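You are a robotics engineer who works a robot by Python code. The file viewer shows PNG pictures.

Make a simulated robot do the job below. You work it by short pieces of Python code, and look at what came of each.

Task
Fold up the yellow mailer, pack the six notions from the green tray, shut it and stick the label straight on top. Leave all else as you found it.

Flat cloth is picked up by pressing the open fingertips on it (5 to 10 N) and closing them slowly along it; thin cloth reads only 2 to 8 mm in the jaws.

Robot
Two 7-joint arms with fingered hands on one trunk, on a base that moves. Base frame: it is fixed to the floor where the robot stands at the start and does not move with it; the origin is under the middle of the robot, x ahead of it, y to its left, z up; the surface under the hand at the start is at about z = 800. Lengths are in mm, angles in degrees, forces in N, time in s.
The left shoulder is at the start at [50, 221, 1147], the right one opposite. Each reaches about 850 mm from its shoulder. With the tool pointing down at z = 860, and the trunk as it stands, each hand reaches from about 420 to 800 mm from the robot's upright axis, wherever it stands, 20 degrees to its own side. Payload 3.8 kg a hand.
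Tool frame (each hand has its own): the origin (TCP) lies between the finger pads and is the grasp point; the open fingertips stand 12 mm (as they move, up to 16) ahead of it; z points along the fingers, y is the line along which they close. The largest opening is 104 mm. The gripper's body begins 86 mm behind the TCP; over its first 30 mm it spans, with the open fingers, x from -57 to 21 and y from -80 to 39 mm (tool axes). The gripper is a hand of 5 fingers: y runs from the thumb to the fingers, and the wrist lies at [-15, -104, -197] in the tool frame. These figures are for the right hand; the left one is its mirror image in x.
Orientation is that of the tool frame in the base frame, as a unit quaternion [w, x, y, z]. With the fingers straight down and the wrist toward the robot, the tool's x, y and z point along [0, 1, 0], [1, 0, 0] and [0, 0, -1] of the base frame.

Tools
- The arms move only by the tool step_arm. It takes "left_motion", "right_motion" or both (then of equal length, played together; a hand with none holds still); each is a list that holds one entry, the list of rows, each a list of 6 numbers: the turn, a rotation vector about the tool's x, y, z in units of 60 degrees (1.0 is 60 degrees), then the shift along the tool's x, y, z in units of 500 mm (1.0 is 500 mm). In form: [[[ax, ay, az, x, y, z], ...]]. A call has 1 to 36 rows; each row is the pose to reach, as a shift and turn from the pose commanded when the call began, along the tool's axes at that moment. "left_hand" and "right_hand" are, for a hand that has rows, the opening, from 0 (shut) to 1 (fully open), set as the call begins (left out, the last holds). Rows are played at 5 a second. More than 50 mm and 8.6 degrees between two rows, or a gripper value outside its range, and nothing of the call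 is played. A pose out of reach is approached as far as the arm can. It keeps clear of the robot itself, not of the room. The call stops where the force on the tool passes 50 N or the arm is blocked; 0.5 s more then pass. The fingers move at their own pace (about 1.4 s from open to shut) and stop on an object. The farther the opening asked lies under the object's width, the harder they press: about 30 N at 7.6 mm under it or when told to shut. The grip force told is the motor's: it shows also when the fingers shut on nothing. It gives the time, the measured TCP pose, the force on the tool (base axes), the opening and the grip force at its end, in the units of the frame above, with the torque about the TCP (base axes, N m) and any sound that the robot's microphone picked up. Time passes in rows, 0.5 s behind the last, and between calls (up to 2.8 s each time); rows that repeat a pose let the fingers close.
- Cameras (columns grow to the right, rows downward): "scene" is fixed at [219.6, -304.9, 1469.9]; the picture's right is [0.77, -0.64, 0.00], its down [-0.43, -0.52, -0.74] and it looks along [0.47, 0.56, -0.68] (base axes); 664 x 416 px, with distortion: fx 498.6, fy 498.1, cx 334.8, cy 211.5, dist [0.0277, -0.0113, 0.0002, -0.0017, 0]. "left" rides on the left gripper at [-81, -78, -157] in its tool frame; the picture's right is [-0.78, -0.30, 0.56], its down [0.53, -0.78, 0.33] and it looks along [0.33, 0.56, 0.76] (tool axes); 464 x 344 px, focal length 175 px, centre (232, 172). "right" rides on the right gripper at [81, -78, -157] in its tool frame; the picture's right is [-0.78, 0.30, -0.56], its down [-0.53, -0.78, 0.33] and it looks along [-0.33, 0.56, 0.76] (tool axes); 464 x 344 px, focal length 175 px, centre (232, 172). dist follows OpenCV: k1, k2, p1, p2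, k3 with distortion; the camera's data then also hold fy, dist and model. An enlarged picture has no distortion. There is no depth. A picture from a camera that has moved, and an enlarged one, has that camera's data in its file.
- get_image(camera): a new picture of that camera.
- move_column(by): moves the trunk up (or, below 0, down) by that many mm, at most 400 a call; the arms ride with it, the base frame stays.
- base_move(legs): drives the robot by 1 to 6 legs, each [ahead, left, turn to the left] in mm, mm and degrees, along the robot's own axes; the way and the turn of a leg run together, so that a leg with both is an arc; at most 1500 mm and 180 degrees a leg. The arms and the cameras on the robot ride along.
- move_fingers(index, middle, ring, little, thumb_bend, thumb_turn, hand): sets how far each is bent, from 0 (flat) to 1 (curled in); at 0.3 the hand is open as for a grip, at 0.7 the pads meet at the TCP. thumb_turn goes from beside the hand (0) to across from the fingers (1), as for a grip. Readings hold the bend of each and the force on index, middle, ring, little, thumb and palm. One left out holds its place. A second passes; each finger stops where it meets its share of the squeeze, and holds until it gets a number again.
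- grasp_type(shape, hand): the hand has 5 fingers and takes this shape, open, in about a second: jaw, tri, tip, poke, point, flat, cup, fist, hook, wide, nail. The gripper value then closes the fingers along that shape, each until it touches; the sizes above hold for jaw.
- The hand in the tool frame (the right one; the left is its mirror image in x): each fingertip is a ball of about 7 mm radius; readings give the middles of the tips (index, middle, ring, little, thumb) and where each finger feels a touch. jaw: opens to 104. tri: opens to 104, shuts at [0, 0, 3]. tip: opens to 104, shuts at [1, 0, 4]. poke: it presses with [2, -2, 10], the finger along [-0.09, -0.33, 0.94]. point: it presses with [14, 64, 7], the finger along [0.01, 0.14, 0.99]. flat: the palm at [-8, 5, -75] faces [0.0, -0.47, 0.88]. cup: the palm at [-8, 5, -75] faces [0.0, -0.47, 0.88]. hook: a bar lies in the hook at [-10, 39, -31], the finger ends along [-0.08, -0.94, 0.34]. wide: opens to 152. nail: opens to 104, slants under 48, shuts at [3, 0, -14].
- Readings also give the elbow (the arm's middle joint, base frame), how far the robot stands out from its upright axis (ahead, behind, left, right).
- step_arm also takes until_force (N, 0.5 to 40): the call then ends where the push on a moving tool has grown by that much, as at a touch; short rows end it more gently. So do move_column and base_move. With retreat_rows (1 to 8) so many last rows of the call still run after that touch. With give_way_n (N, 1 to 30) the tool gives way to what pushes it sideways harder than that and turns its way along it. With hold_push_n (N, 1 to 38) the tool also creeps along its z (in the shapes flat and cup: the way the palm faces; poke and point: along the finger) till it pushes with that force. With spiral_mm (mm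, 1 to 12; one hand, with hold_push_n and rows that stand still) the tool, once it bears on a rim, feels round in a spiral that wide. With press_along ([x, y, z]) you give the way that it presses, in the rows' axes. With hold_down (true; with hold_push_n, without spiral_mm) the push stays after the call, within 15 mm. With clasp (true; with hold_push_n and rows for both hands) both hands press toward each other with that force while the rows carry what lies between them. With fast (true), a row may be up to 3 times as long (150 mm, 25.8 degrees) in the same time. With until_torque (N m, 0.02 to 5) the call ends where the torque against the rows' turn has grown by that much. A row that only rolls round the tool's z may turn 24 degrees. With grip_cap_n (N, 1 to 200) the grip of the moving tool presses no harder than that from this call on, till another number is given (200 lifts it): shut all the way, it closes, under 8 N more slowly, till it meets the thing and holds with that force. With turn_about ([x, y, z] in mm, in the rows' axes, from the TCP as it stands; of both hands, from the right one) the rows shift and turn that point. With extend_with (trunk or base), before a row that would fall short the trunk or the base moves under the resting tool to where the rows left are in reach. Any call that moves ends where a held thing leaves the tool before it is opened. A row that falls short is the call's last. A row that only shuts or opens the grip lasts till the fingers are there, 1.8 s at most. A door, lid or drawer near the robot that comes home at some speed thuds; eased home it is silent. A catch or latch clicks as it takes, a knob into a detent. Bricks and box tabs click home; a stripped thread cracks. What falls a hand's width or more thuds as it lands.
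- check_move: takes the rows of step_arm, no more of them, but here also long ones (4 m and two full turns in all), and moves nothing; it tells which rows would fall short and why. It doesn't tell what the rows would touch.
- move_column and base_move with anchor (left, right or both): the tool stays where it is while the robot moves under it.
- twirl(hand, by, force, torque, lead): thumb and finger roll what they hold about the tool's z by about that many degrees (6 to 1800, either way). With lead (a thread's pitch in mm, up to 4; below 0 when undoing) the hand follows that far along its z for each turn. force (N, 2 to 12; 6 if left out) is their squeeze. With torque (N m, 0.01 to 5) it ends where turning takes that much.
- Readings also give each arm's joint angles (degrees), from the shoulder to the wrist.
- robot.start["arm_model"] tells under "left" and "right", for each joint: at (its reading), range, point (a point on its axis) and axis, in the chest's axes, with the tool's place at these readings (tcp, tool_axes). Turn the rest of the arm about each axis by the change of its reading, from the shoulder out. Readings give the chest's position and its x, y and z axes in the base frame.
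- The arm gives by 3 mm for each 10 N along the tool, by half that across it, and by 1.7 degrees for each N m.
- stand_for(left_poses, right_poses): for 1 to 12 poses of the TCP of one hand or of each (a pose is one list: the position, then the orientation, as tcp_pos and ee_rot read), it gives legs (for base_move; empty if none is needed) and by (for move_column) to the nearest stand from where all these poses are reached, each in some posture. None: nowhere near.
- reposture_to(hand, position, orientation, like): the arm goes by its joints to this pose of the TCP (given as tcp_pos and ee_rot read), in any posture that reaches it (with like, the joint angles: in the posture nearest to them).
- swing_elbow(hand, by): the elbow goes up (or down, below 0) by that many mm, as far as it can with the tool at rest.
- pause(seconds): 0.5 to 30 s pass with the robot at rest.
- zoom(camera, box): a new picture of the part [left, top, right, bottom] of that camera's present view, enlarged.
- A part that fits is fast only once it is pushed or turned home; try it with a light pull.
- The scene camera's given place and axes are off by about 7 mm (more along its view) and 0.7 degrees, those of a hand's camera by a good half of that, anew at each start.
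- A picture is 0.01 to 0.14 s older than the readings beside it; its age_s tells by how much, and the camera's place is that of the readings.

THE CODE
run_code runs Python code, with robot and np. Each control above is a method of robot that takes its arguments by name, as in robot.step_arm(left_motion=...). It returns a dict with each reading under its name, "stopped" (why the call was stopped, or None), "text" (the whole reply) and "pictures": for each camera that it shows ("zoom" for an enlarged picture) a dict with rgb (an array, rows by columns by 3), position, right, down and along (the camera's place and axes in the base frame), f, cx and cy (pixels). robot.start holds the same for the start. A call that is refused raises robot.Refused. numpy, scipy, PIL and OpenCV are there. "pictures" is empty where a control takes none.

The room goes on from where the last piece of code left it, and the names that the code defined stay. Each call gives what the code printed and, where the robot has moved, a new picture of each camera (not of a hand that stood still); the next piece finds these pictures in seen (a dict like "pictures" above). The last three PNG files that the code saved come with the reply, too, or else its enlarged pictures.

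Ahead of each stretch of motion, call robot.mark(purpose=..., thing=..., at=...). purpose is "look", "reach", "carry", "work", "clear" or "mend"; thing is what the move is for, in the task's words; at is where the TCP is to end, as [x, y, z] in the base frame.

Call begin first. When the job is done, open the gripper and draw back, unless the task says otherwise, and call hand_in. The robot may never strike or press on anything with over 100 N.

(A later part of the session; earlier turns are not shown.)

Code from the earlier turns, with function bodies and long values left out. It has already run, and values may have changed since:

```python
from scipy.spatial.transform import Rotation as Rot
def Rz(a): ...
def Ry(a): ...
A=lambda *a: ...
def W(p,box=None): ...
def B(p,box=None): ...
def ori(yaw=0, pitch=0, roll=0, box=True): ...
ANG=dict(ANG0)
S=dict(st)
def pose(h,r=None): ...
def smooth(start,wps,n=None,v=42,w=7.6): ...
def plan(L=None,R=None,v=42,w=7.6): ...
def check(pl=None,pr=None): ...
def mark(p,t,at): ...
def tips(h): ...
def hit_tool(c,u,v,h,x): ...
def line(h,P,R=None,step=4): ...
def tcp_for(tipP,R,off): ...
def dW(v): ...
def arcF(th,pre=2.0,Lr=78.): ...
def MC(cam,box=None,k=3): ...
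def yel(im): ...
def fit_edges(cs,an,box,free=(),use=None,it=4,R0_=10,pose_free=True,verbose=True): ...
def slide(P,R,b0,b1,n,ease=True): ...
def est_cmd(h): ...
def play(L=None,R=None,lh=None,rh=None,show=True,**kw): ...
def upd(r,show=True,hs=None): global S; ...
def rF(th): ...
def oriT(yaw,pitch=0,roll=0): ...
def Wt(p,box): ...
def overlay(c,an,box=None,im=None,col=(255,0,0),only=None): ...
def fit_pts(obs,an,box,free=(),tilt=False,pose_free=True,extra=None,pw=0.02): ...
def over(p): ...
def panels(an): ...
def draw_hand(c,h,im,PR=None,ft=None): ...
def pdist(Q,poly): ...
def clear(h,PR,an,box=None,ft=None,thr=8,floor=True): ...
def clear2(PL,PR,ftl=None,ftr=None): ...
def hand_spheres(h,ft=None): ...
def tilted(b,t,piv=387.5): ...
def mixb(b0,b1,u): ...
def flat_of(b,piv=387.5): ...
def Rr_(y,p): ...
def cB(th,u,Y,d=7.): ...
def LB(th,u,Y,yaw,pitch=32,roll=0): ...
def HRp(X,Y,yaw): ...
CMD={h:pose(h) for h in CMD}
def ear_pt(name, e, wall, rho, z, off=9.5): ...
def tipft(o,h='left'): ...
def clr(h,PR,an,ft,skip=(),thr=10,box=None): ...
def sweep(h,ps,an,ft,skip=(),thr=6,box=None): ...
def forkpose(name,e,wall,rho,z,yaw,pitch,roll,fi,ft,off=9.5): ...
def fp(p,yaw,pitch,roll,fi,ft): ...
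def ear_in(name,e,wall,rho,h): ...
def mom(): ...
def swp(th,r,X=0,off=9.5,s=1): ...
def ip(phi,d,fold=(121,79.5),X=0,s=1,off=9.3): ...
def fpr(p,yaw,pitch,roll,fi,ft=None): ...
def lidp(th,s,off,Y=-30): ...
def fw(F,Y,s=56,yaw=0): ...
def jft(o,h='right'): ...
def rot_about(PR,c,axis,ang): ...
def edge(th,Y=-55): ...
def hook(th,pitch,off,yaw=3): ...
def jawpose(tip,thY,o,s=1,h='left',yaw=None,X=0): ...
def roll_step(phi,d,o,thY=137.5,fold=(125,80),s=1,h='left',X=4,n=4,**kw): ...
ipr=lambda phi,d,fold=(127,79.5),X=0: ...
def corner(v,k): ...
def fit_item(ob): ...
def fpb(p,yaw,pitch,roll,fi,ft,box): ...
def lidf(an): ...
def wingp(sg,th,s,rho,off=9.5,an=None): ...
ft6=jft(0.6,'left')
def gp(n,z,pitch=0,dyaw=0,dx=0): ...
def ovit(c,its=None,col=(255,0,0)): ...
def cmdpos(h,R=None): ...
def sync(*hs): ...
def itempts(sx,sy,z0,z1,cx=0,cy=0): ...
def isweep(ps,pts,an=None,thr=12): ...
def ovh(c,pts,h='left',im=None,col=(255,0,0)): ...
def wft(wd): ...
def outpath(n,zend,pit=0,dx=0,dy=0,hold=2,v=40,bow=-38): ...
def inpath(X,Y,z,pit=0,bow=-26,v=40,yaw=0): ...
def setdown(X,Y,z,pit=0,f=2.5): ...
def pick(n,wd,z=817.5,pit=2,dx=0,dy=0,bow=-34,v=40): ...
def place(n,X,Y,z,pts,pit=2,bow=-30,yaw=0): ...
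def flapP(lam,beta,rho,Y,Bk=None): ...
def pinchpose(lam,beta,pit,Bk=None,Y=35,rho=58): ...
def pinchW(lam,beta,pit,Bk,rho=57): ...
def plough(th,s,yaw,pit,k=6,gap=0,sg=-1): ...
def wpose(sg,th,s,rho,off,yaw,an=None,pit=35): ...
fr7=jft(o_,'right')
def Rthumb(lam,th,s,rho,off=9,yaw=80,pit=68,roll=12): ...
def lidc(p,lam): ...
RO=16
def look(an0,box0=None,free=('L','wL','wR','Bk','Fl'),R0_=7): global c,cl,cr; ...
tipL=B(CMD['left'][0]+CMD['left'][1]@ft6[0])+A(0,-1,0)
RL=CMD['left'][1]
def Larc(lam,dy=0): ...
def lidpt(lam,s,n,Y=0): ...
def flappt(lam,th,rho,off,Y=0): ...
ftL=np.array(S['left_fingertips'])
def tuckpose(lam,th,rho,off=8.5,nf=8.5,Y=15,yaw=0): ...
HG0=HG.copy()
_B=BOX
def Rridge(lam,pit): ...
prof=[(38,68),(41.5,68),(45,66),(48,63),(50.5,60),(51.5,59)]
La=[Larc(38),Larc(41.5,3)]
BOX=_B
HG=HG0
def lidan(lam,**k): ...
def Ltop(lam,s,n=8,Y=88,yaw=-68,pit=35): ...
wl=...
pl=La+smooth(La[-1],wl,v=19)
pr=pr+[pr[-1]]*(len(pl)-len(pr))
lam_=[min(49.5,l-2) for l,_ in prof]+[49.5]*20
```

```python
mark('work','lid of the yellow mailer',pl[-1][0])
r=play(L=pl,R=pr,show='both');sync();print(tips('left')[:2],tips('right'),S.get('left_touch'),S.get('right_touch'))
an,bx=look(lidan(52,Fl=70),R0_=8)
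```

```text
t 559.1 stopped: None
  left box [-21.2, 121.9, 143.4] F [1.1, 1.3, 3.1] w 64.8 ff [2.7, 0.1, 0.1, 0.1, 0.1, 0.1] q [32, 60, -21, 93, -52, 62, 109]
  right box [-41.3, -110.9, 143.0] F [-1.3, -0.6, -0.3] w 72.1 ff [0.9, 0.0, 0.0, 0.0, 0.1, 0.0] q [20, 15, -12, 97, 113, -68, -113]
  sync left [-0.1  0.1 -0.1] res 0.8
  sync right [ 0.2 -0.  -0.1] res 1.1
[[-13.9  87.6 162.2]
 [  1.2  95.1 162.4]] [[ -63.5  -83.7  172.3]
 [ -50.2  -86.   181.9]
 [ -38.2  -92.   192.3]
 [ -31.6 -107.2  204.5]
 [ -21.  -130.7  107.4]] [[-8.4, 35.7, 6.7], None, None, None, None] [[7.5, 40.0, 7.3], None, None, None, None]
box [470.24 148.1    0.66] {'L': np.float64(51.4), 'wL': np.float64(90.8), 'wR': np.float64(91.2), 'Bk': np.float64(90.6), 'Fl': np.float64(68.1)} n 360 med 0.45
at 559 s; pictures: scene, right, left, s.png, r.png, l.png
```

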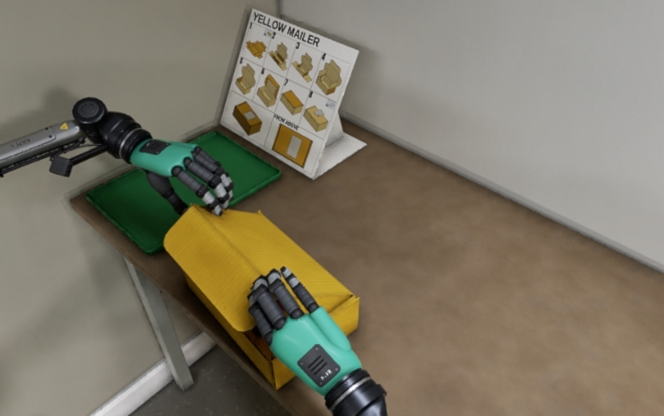

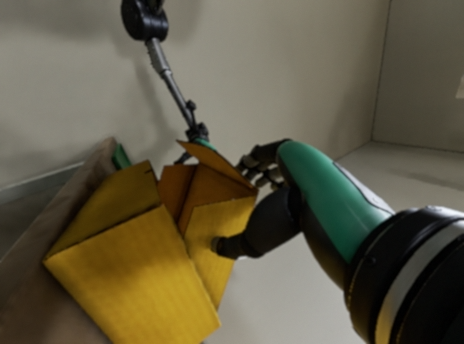

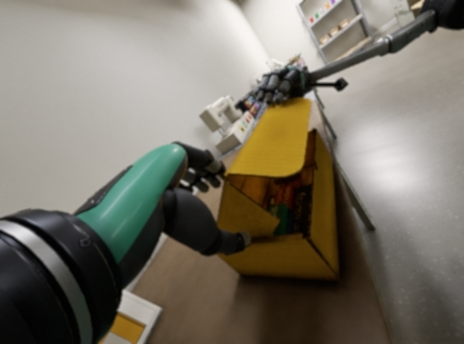

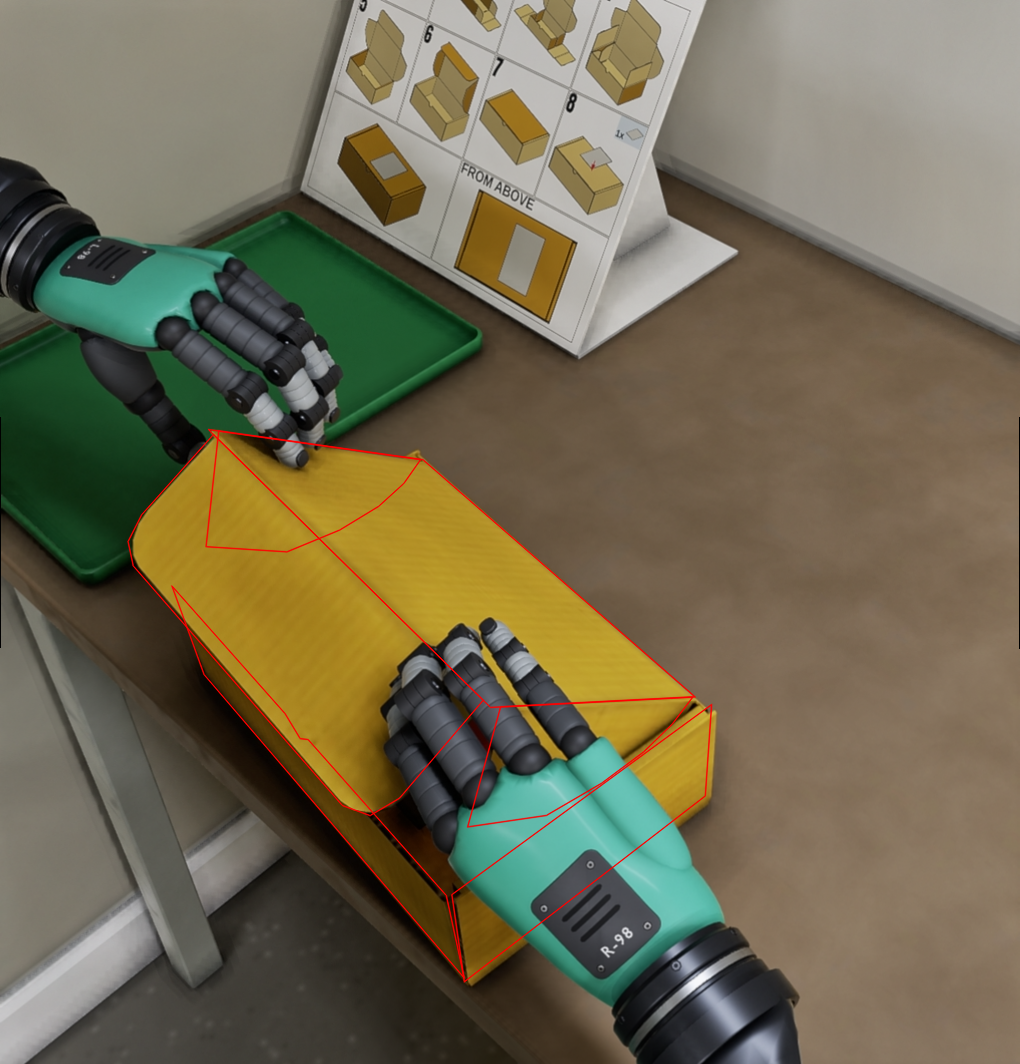

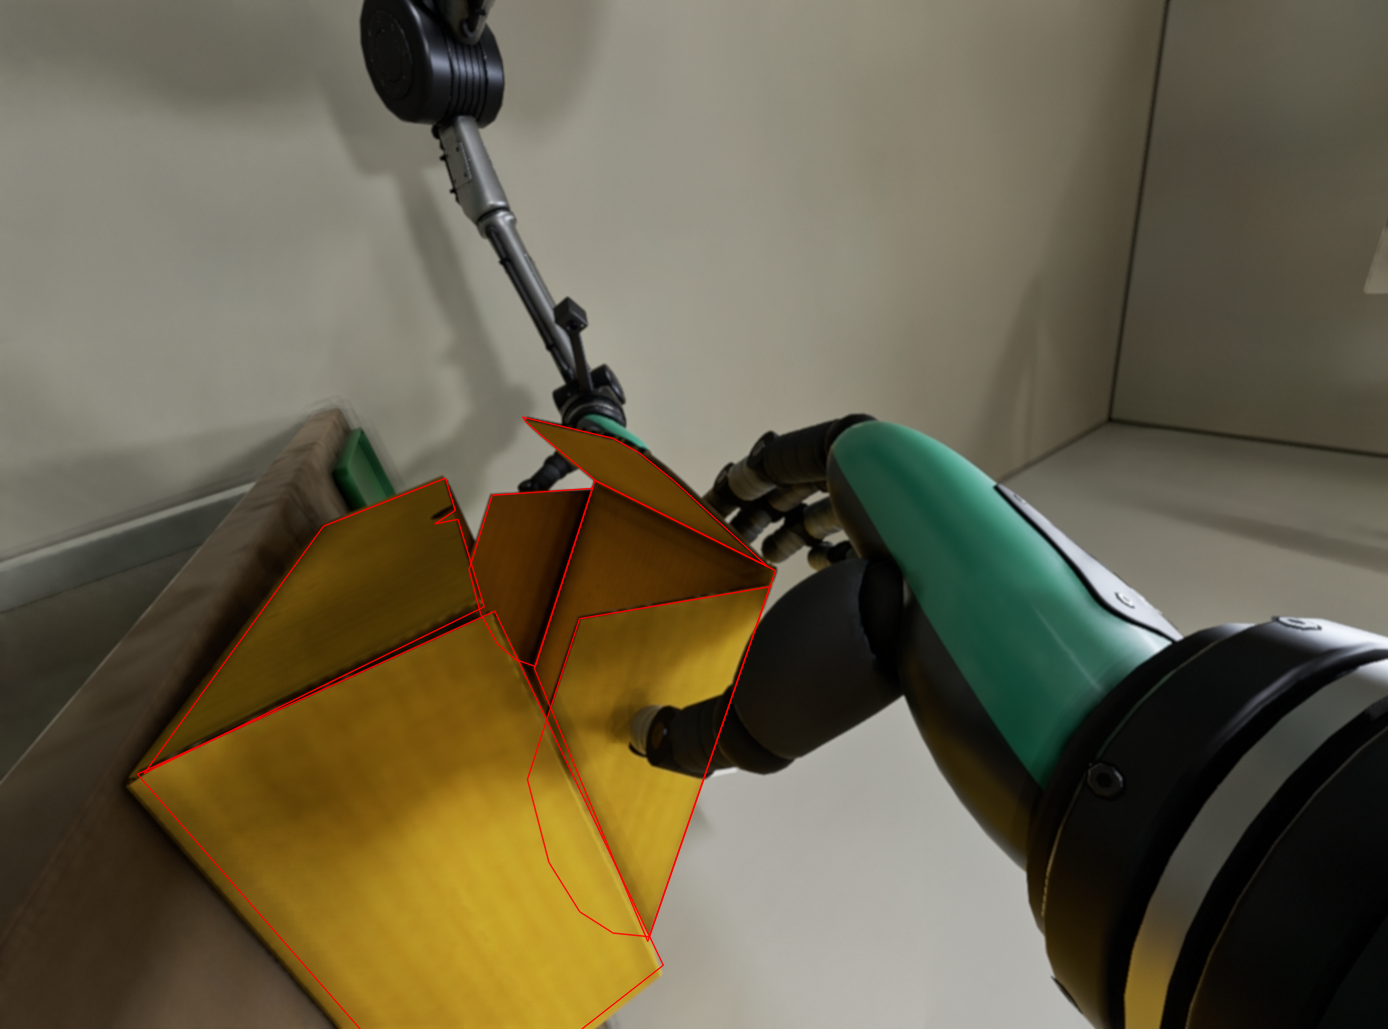

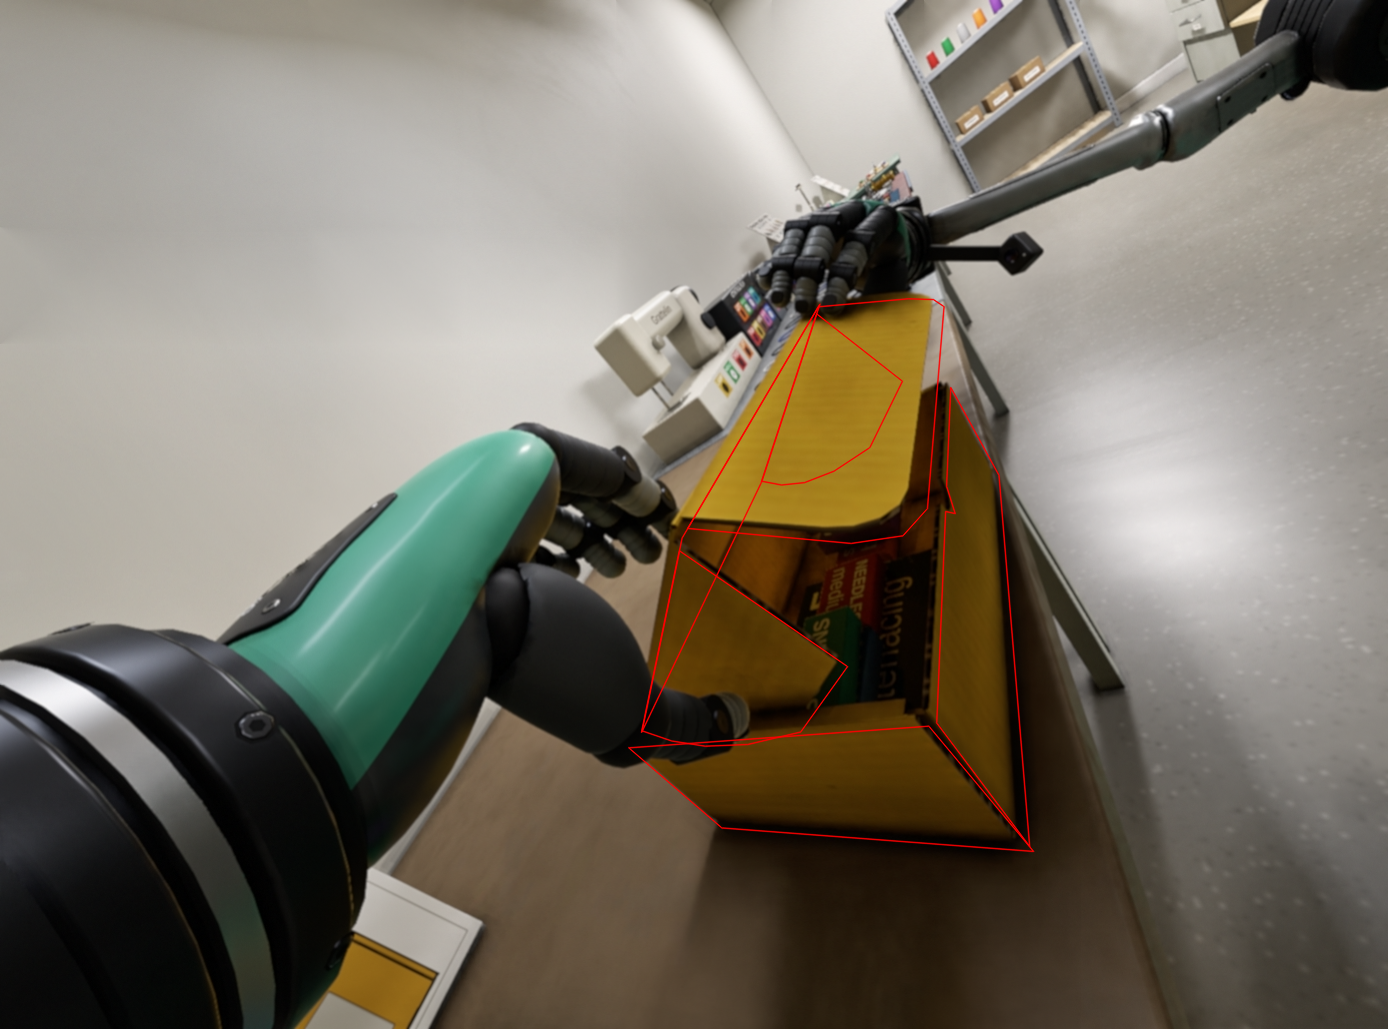

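```python
BOX={'p':A(469.2,147,801.7),'a':0.9};HG=A(78.5,0,78.2)
ftR=np.array(S['right_fingertips']);ftR=fr7.copy()
from scipy.optimize import brentq
def tuckR(lam,th,rho,off=8.5,nf=8.5,Y=5,yaw=4):
    T=flappt(lam,th,rho,off,Y)
    def f(p):
        q=T+(ori(yaw,p,box=False)@(ftR[:3]-ftR[4]).T).T
        return min((Ry(lam)@(a-HG))[0] for a in q)-nf
    p=brentq(f,-30,60);R=ori(yaw,p);return (tcp_for(W(T),R,ftR[4]),R)
K=[(52,64,60,22,18),(52,64,60,9,13),(52,80,58,8.5,11),(53,94,56,8.5,9),(54.5,107,55,8.5,8.5)]
T=[tuckR(*k) for k in K]
for k,p in zip(K,T): print(k,np.round(B(p[0])),round(np.degrees(np.arcsin(p[1][2,1]))),lidc(p[0]+p[1]@ftR[1],k[0]),clr('right',p,lidan(k[0],Fl=k[1]),ftR,thr=8),clear2(pose('left'),p,ftL,ftR))
P0,R0r=CMD['right']
def mix(Ra,Rb,t): return Ra@Rot.from_rotvec(Rot.from_matrix(Ra.T@Rb).as_rotvec()*t).as_matrix()
Rt=T[0][1];b=B(T[0][0])
via=[(P0+dW([-6,-14,20]),mix(R0r,Rt,.08)),(W([-62,-125,200]),mix(R0r,Rt,.42)),(W([b[0]-4,-70,b[2]+20]),mix(R0r,Rt,.8)),T[0]]
pA=smooth(CMD['right'],via,v=26,w=7)
print(len(pA),check(None,pA+T[1:]))
for i,p in enumerate(pA): print(i,np.round(B(p[0])),np.round(B(p[0]+p[1]@ftR[4])),clr('right',p,lidan(52,Fl=64),ftR,thr=14))
```

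```text
(52, 64, 60, 22, 18) [-63.   8. 175.] 7 [136.7 -18.2   0.3] {} ('f0', 'f0', 55)
(52, 64, 60, 9, 13) [-58.   8. 164.] 7 [125.7 -13.2   0.3] {'t0-L': 4, 't1-L': 4, 'tt-Fl': -1} ('f0', 'f0', 54)
(52, 80, 58, 8.5, 11) [-49.   8. 153.] 11 [113.6 -11.3   0.2] {'t0-L': 2, 't1-L': 2, 't2-L': 6, 'tt-Fl': -1} ('f0', 'f0', 54)
(53, 94, 56, 8.5, 9) [-40.   8. 140.] 11 [98.4 -9.2  0.2] {'t0-L': 0, 't1-L': 0, 't2-L': 4, 'tt-Fl': -1} ('f0', 'f0', 56)
(54.5, 107, 55, 8.5, 8.5) [-30.   8. 130.] 10 [83.9 -8.7  0.2] {'t0-L': -1, 't1-L': -1, 't2-L': 4, 'tt-Fl': -1} ('f0', 'f0', 58)
18 every row is in reach
0 [ -44. -122.  153.] [ -27. -145.  118.] {'t0-L': 11, 't1-L': 9, 't0-Fl': 7, 't1-Fl': 9}
1 [ -48. -127.  163.] [ -34. -151.  127.] {}
2 [ -50. -126.  172.] [ -41. -152.  135.] {}
3 [ -53. -126.  180.] [ -48. -153.  144.] {}
4 [ -56. -126.  188.] [ -56. -153.  152.] {}
5 [ -59. -126.  195.] [ -64. -153.  159.] {}
6 [ -61. -125.  199.] [ -71. -153.  164.] {}
7 [ -62. -125.  200.] [ -78. -152.  167.] {}
8 [ -64. -121.  200.] [ -84. -147.  168.] {}
9 [ -65. -114.  199.] [ -90. -139.  170.] {}
10 [ -66. -105.  199.] [ -95. -127.  172.] {}
11 [-67. -93. 198.] [-100. -113.  174.] {}
12 [-67. -81. 197.] [-104.  -98.  175.] {}
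13 [-67. -68. 195.] [-106.  -83.  177.] {}
14 [-67. -52. 192.] [-108.  -64.  177.] {}
15 [-66. -32. 187.] [-109.  -41.  174.] {}
16 [-65. -11. 181.] [-109.  -17.  171.] {'t0-L': 14}
17 [-63.   8. 175.] [-108.    5.  168.] {'t0-L': 9, 't1-L': 9, 't2-L': 13, 'tt-Fl': 12}
at 559 s; pictures: scene
```

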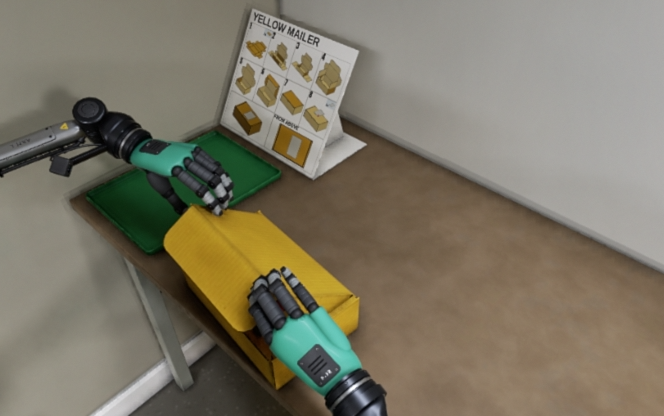

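```python
pB=smooth(T[0],T[1:],v=9,w=4);print(len(pB))
mark('work','tuck flap of the yellow mailer',pB[-1][0])
r=play(R=pA+pB,show='both');sync('right');print(tips('right'),S.get('left_touch'),S.get('right_touch'))
an,bx=look(lidan(54,Fl=104),free=('L','Bk','Fl','F'),R0_=7)
```

```text
8
t 564.8 stopped: None
  left box [-24.3, 120.8, 142.8] F [-0.2, 0.2, 0.3] w 63.4 ff [0.0, 0.0, 0.0, 0.0, 0.0, 0.1] q [32, 60, -21, 94, -52, 61, 109]
  right box [-30.0, 7.8, 130.1] F [-1.5, -0.2, 1.4] w 72.4 ff [0.5, 0.2, 0.0, 0.1, 2.7, 0.1] q [58, -1, -61, 98, 2, -99, 60]
  sync right [ 0.2  0.6 -0.2] res 1.0
[[ 14.7  16.4 134.5]
 [ 16.2  -0.1 134.1]
 [ 16.1 -17.4 139.1]
 [ 15.  -31.6 151.6]
 [-75.5   4.9 119.7]] [[-8.4, 35.7, 6.7], None, None, None, None] [[6.3, 40.8, 7.2], None, None, None, [-0.1, -41.0, 6.2]]
box [476.07 145.74   0.27] {'L': np.float64(51.9), 'Bk': np.float64(91.7), 'Fl': np.float64(101.8), 'F': np.float64(86.8)} n 500 med 0.4
at 565 s; pictures: scene, right, s.png, r.png, l.png
```

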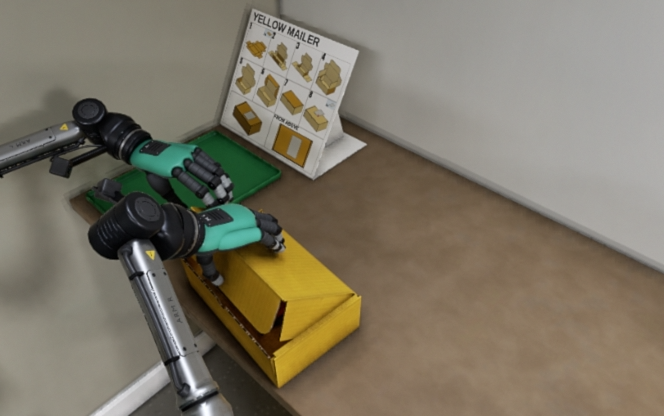

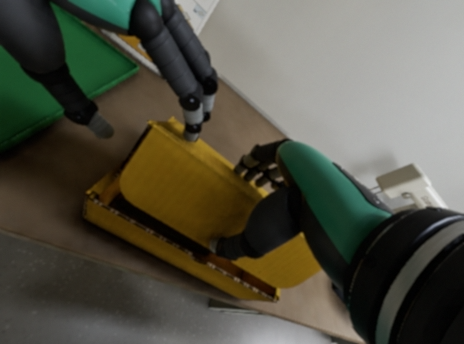

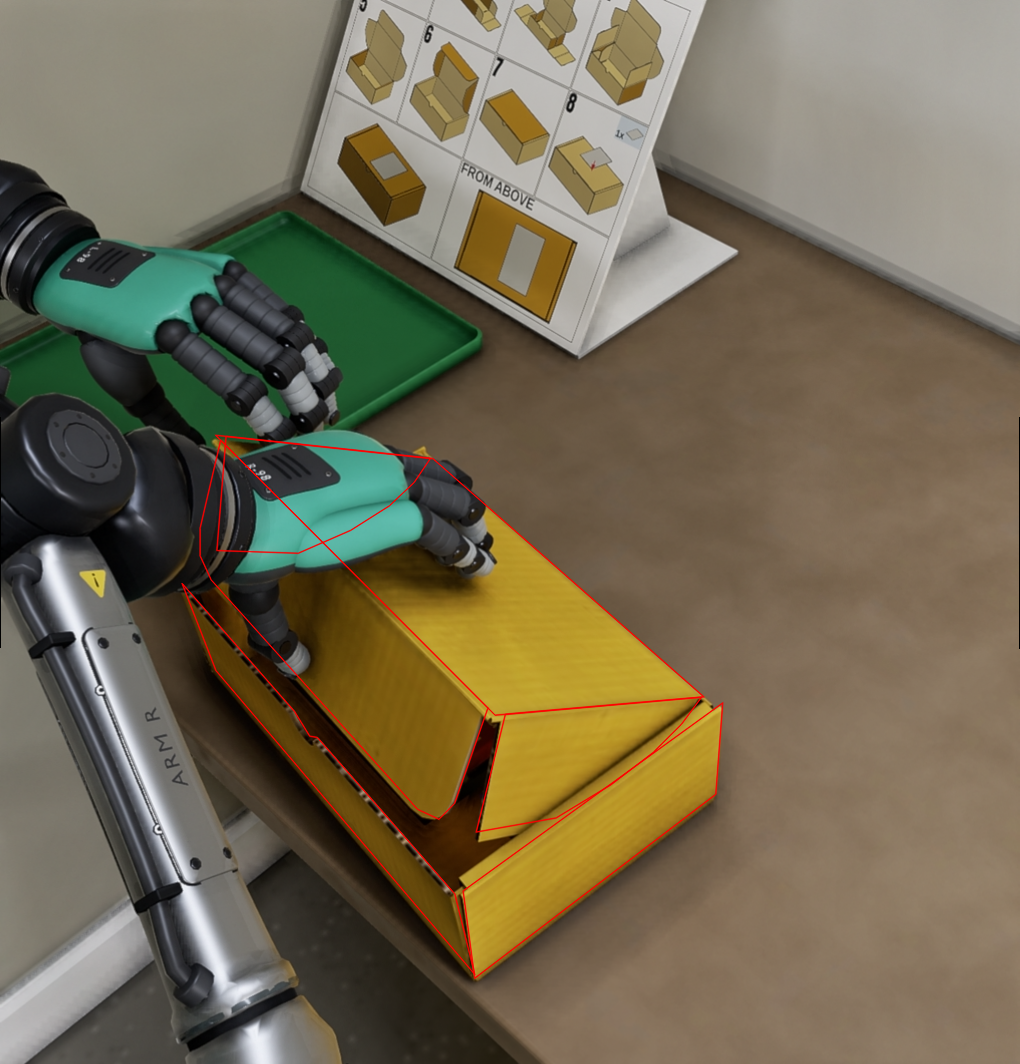

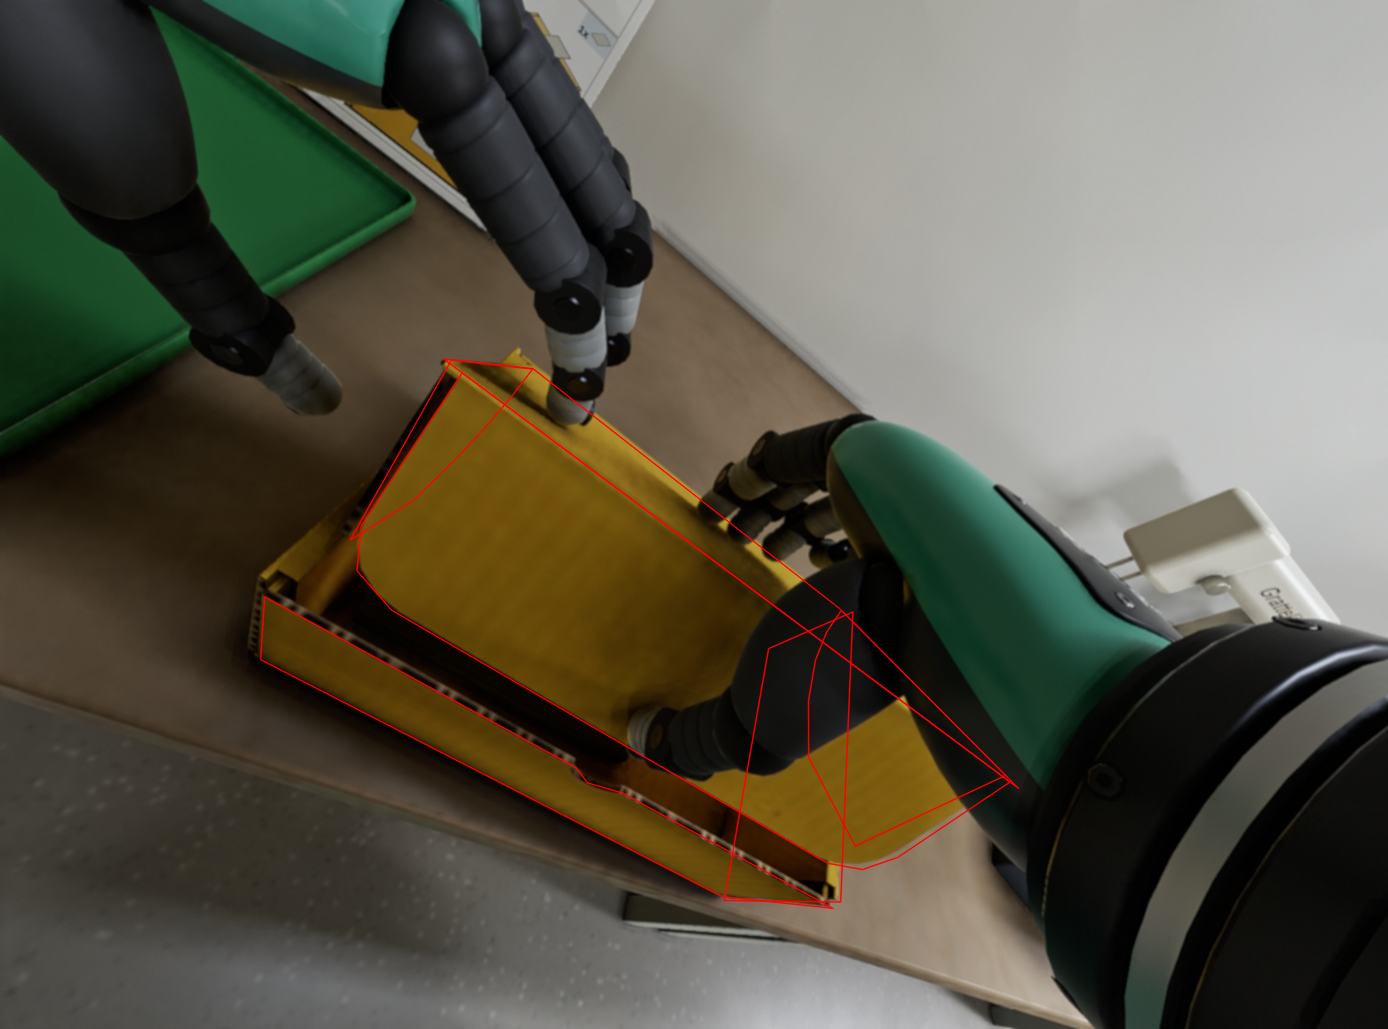

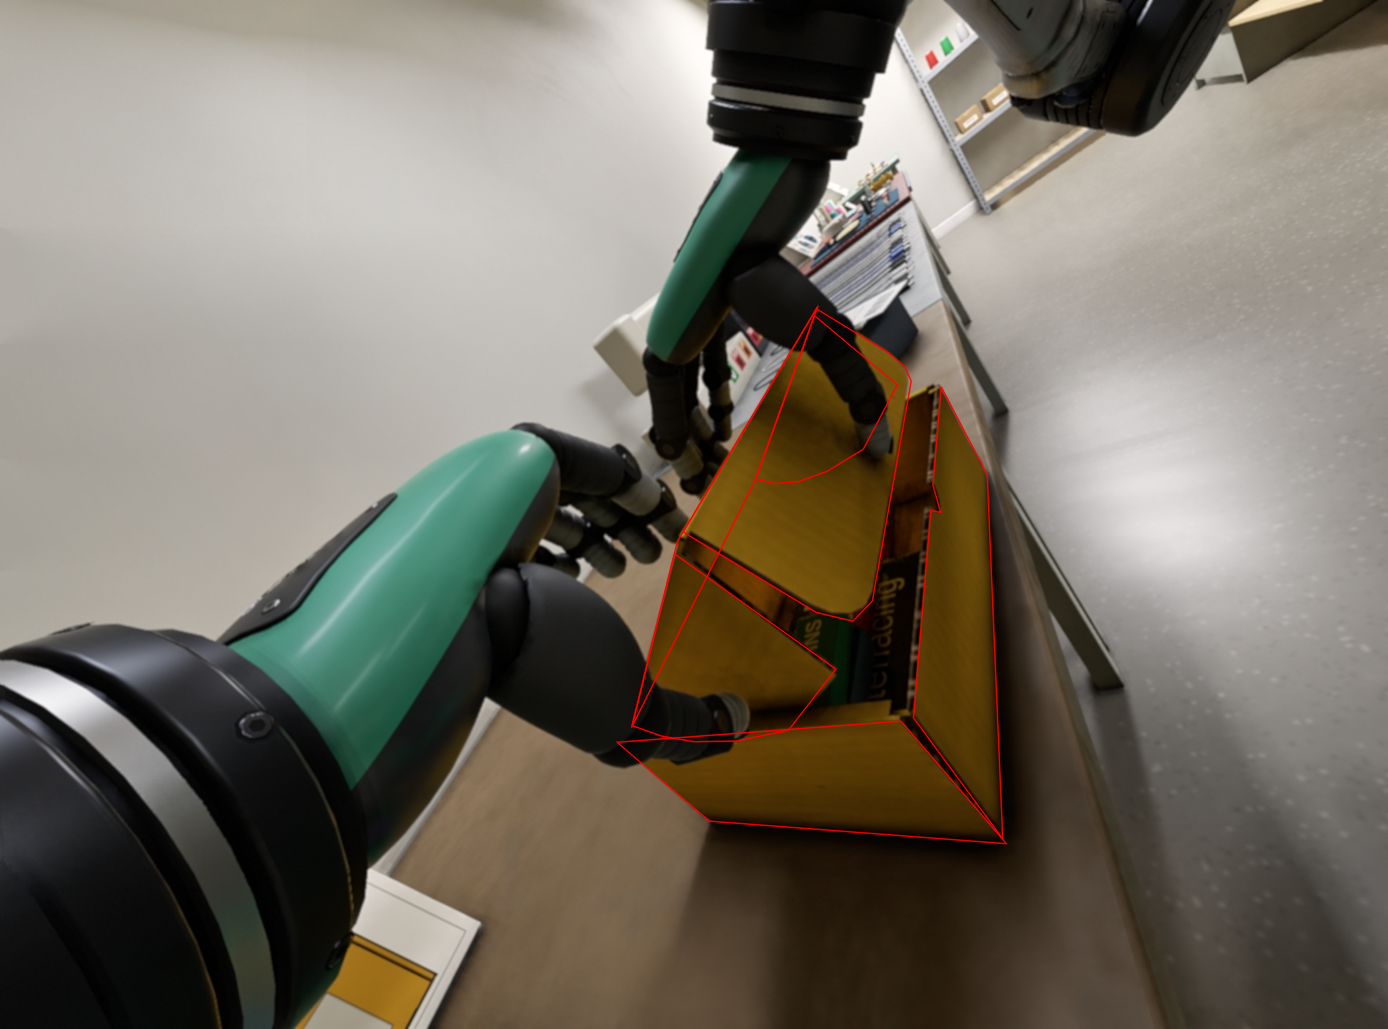

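```python
BOX={'p':A(475.6,146.2,801.7),'a':0.4};HG=A(77.6,0,78.2);ANG['F']=86.8
def lidan(lam,**k): return dict(dict(ANG,Bk=91.5,L=lam-1.5,wL=91,wR=91),**k)
ftR=np.array(S['right_fingertips']);print(ftR)
print([lidc(CMD['right'][0]+CMD['right'][1]@t,53.6).tolist() for t in ftR],np.round(B(CMD['right'][0]),1))
K=[(55.5,104,55,8.5,8),(58,107,54,8.5,7.5),(60.5,109,53,8.5,7)]
T=[tuckR(*k) for k in K]
for k,p in zip(K,T): print(k,np.round(B(p[0]),1),round(np.degrees(np.arcsin(p[1][2,1]))),lidc(p[0]+p[1]@ftR[1],k[0]),np.round(flappt(k[0],k[1],74,1),1))
pB=smooth(CMD['right'],T,v=3.5,w=2)
mark('work','tuck flap of the yellow mailer',pB[-1][0])
r=play(R=pB,show='both',until_force=12);sync('right');print(tips('right'),S.get('right_touch'))
an,bx=look(lidan(60,Fl=106),free=('L','Bk','Fl','F'),R0_=6)
P=panels(an);print('flap tip',np.round(P['Fl'][3],1),'wall top',np.round(P['F'][1],1))
```

```text
[[  5.7  45.2   3.9]
 [-10.9  45.5   4.4]
 [-28.1  45.2  -0.7]
 [-42.3  45.5 -13.3]
 [  0.1 -46.7   1.9]]
[[88.8, -3.9, 18.5], [87.1, -4.6, 2.0], [90.0, -8.7, -15.3], [98.1, -18.1, -29.6], [152.5, 61.4, 5.8]] [-36.1   9.2 129.6]
(55.5, 104, 55, 8.5, 8) [-32.8   8.1 128.5] 11 [83.7 -8.5  0.4] [-77.8   0.   97.6]
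(58, 107, 54, 8.5, 7.5) [-31.6   8.1 122.2] 12 [79.4 -8.   0.4] [-74.8   0.   89.6]
(60.5, 109, 53, 8.5, 7) [-31.1   8.  116.5] 13 [76.3 -7.4  0.3] [-72.6   0.   82.4]
t 566.5 stopped: None
  left box [-32.2, 121.3, 143.1] F [-0.8, 0.2, -0.1] w 63.4 ff [0.1, 0.0, 0.0, 0.1, 0.1, 0.0] q [32, 60, -21, 94, -52, 61, 109]
  right box [-30.8, 8.4, 118.4] F [-3.2, 0.0, 4.5] w 75.7 ff [2.0, 0.7, 0.1, 0.1, 3.3, 0.0] q [56, 0, -62, 98, -1, -96, 62]
  sync right [-0.  -0.7 -0.3] res 0.8
[[ 13.4  18.6 124.4]
 [ 13.8   1.1 124.6]
 [ 14.9 -16.6 129. ]
 [ 13.5 -30.9 141.4]
 [-75.2   5.2 105. ]] [[6.3, 41.4, 7.7], [-10.9, 39.8, 8.2], None, None, [0.3, -40.6, 6.5]]
box [473.62 145.14   0.19] {'L': np.float64(58.8), 'Bk': np.float64(89.7), 'Fl': np.float64(107.0), 'F': np.float64(86.7)} n 511 med 0.31
flap tip [-71.3  93.7  88.2] wall top [-84.2 125.8  77.9]
at 567 s; pictures: scene, right, s.png, r.png, l.png
```

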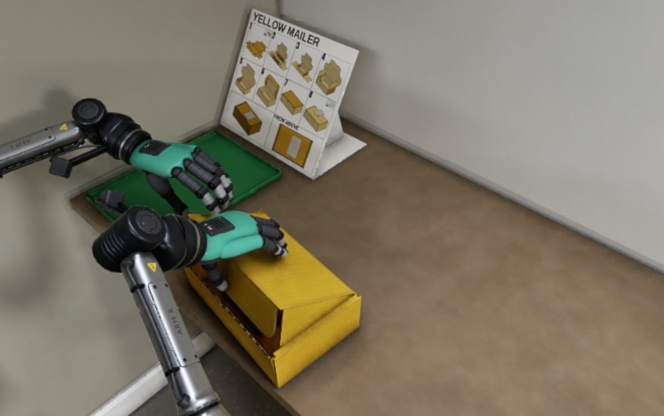

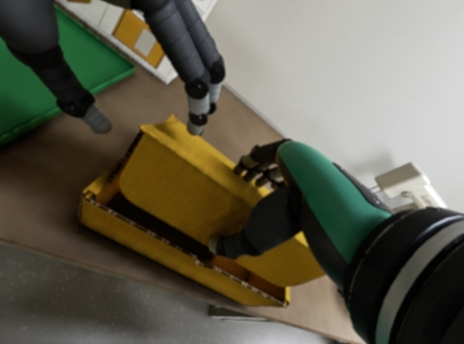

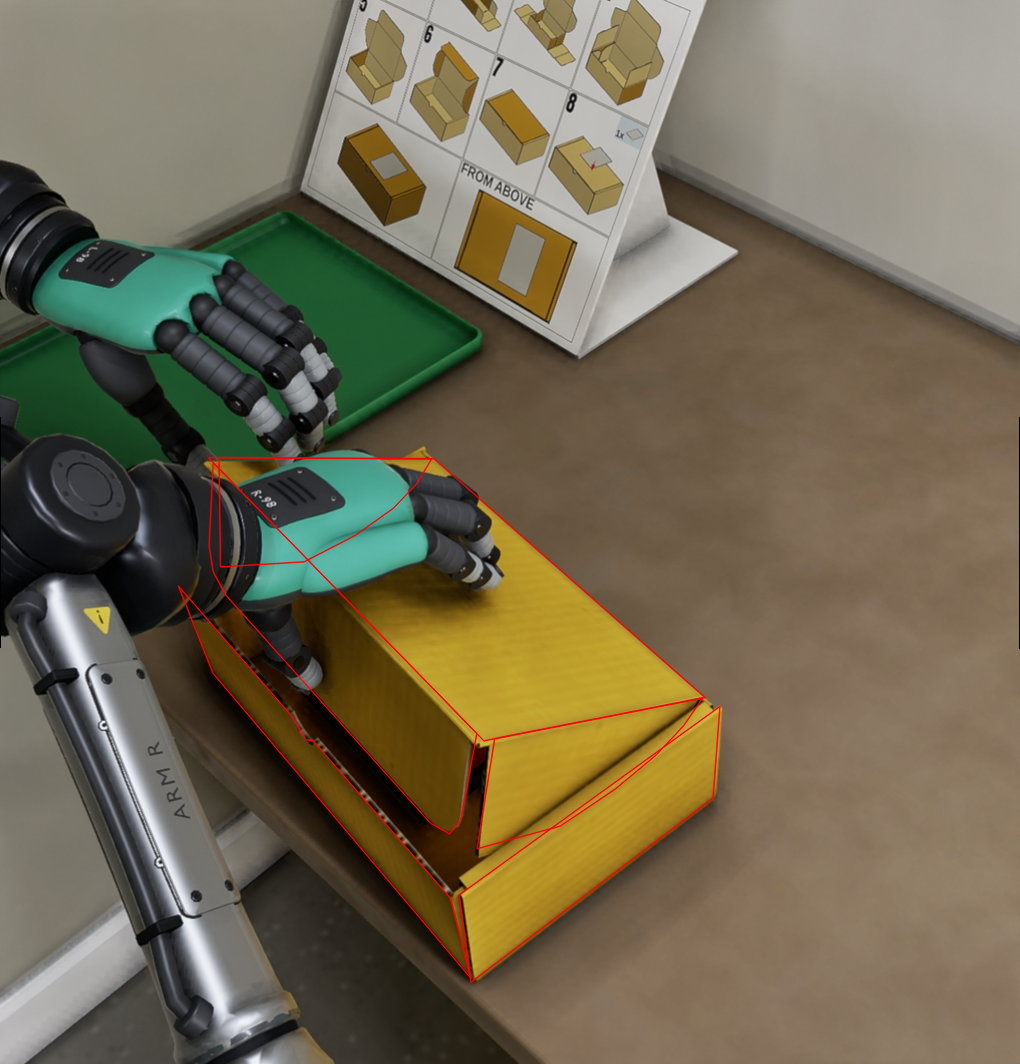

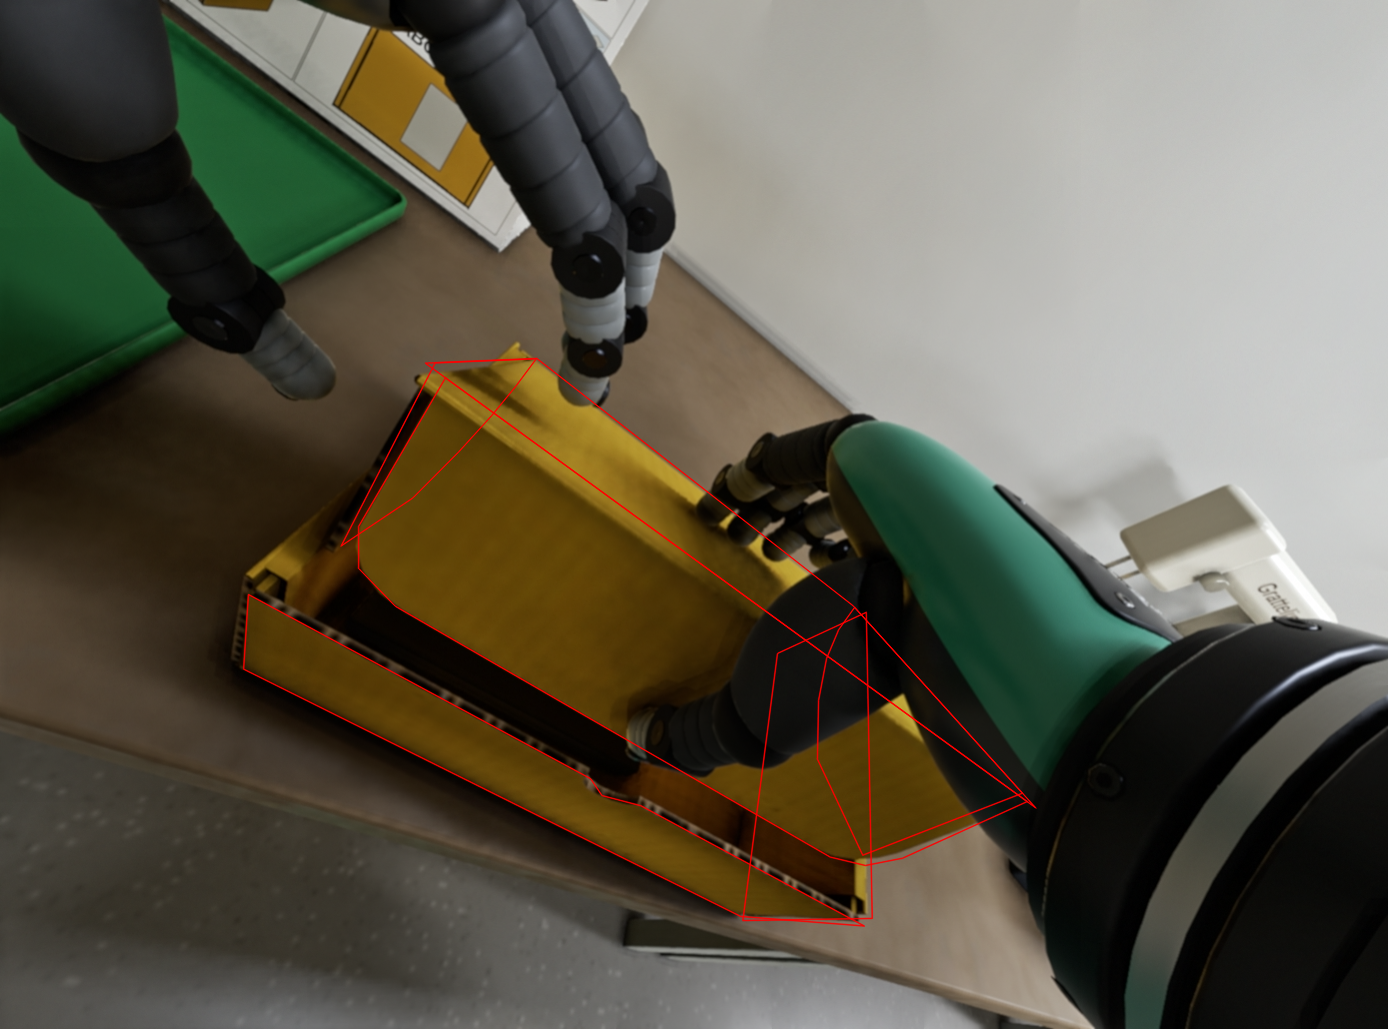

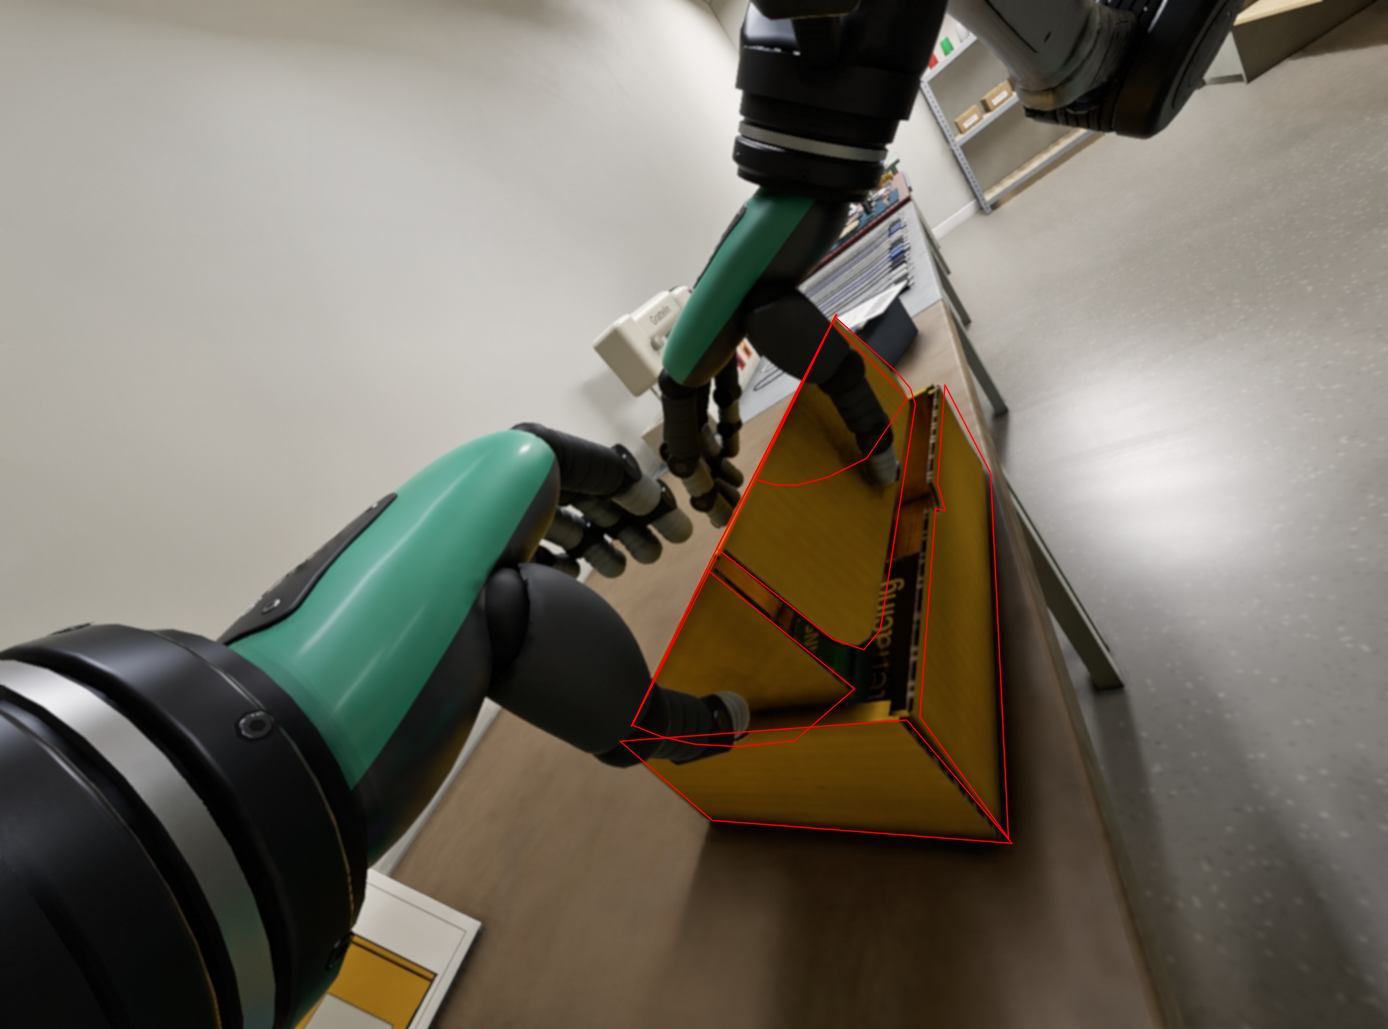

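```python
BOX={'p':A(475.0,145.8,801.7),'a':0.3};HG=A(78.6,0,78.2)
def lidR(lam,s,pit,n=7,Y=0.5,yaw=4): return fp(lidpt(lam,s,n,Y),yaw,pit,0,1,ftR)
T=[tuckR(64,108,48,8.5,7),tuckR(68.5,107,42,8.5,7),lidR(74,88,8),lidR(80,99,8),lidR(86,105,8)]
for l,p in zip((64,68.5,74,80,86),T): print(l,np.round(B(p[0]),1),round(np.degrees(np.arcsin(p[1][2,1]))),lidc(p[0]+p[1]@ftR[1],l),np.round(B(p[0]+p[1]@ftR[4])),clr('right',p,lidan(l,Fl=100),ftR,thr=9))
pB=smooth(CMD['right'],T,v=5,w=2);print(len(pB),check(None,pB))
mark('work','lid of the yellow mailer',pB[-1][0])
r=play(R=pB,show='both',until_force=16);sync('right');print(tips('right'),S.get('right_touch'))
an,bx=look(lidan(85,Fl=98),free=('L','Bk','F'),R0_=6)
```

```text
64 [-31.6   8.1 112.1] 12 [75.  -7.3  0.3] [-77.   5. 100.] {'t0-L': -2, 't1-L': -2, 't2-L': 3, 'th-L': 9, 'th-Fl': 5, 'tt-Fl': -9}
68.5 [-33.3   8.1 106.2] 13 [73.6 -7.2  0.3] [-78.   5.  94.] {'tt-F': 9, 't0-L': -2, 't1-L': -2, 't2-L': 3, 'th-L': 7, 'th-Fl': 5, 'tt-Fl': -7}
74 [-50.4   8.2 107.2] 8 [88.  -7.   0.5] [-96.   5.  99.] {'t0-L': -2, 't1-L': -2, 't2-L': 3}
80 [-64.    8.2 100.3] 8 [99.  -7.   0.5] [-110.    5.   92.] {'t0-L': -2, 't1-L': -2, 't2-L': 3}
86 [-72.    8.2  90.5] 8 [105.   -7.    0.5] [-118.    5.   82.] {'t0-L': -2, 't1-L': -2, 't2-L': 3}
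13 every row is in reach
t 569.7 stopped: None
  left box [-31.0, 121.7, 142.5] F [-0.4, -0.3, -0.3] w 63.4 ff [0.0, 0.0, 0.0, 0.0, 0.0, 0.1] q [32, 60, -21, 94, -52, 61, 109]
  right box [-71.2, 8.3, 92.0] F [1.6, -0.6, 3.3] w 73.3 ff [0.0, 3.3, 0.0, 0.0, 0.0, 0.1] q [53, 1, -65, 102, 0, -100, 64]
  sync right [ 0.2  0.2 -0. ] res 0.8
[[ -28.    17.2   94.9]
 [ -26.2    1.    94.9]
 [ -24.7  -16.6   99.4]
 [ -25.3  -30.9  112. ]
 [-115.     5.    83. ]] [None, [-9.3, 46.4, 12.0], None, None, None]
box [473.1  146.35   1.46] {'L': np.float64(83.8), 'Bk': np.float64(89.7), 'F': np.float64(88.9)} n 157 med 0.29
at 570 s; pictures: scene, right, s.png, r.png, l.png
```

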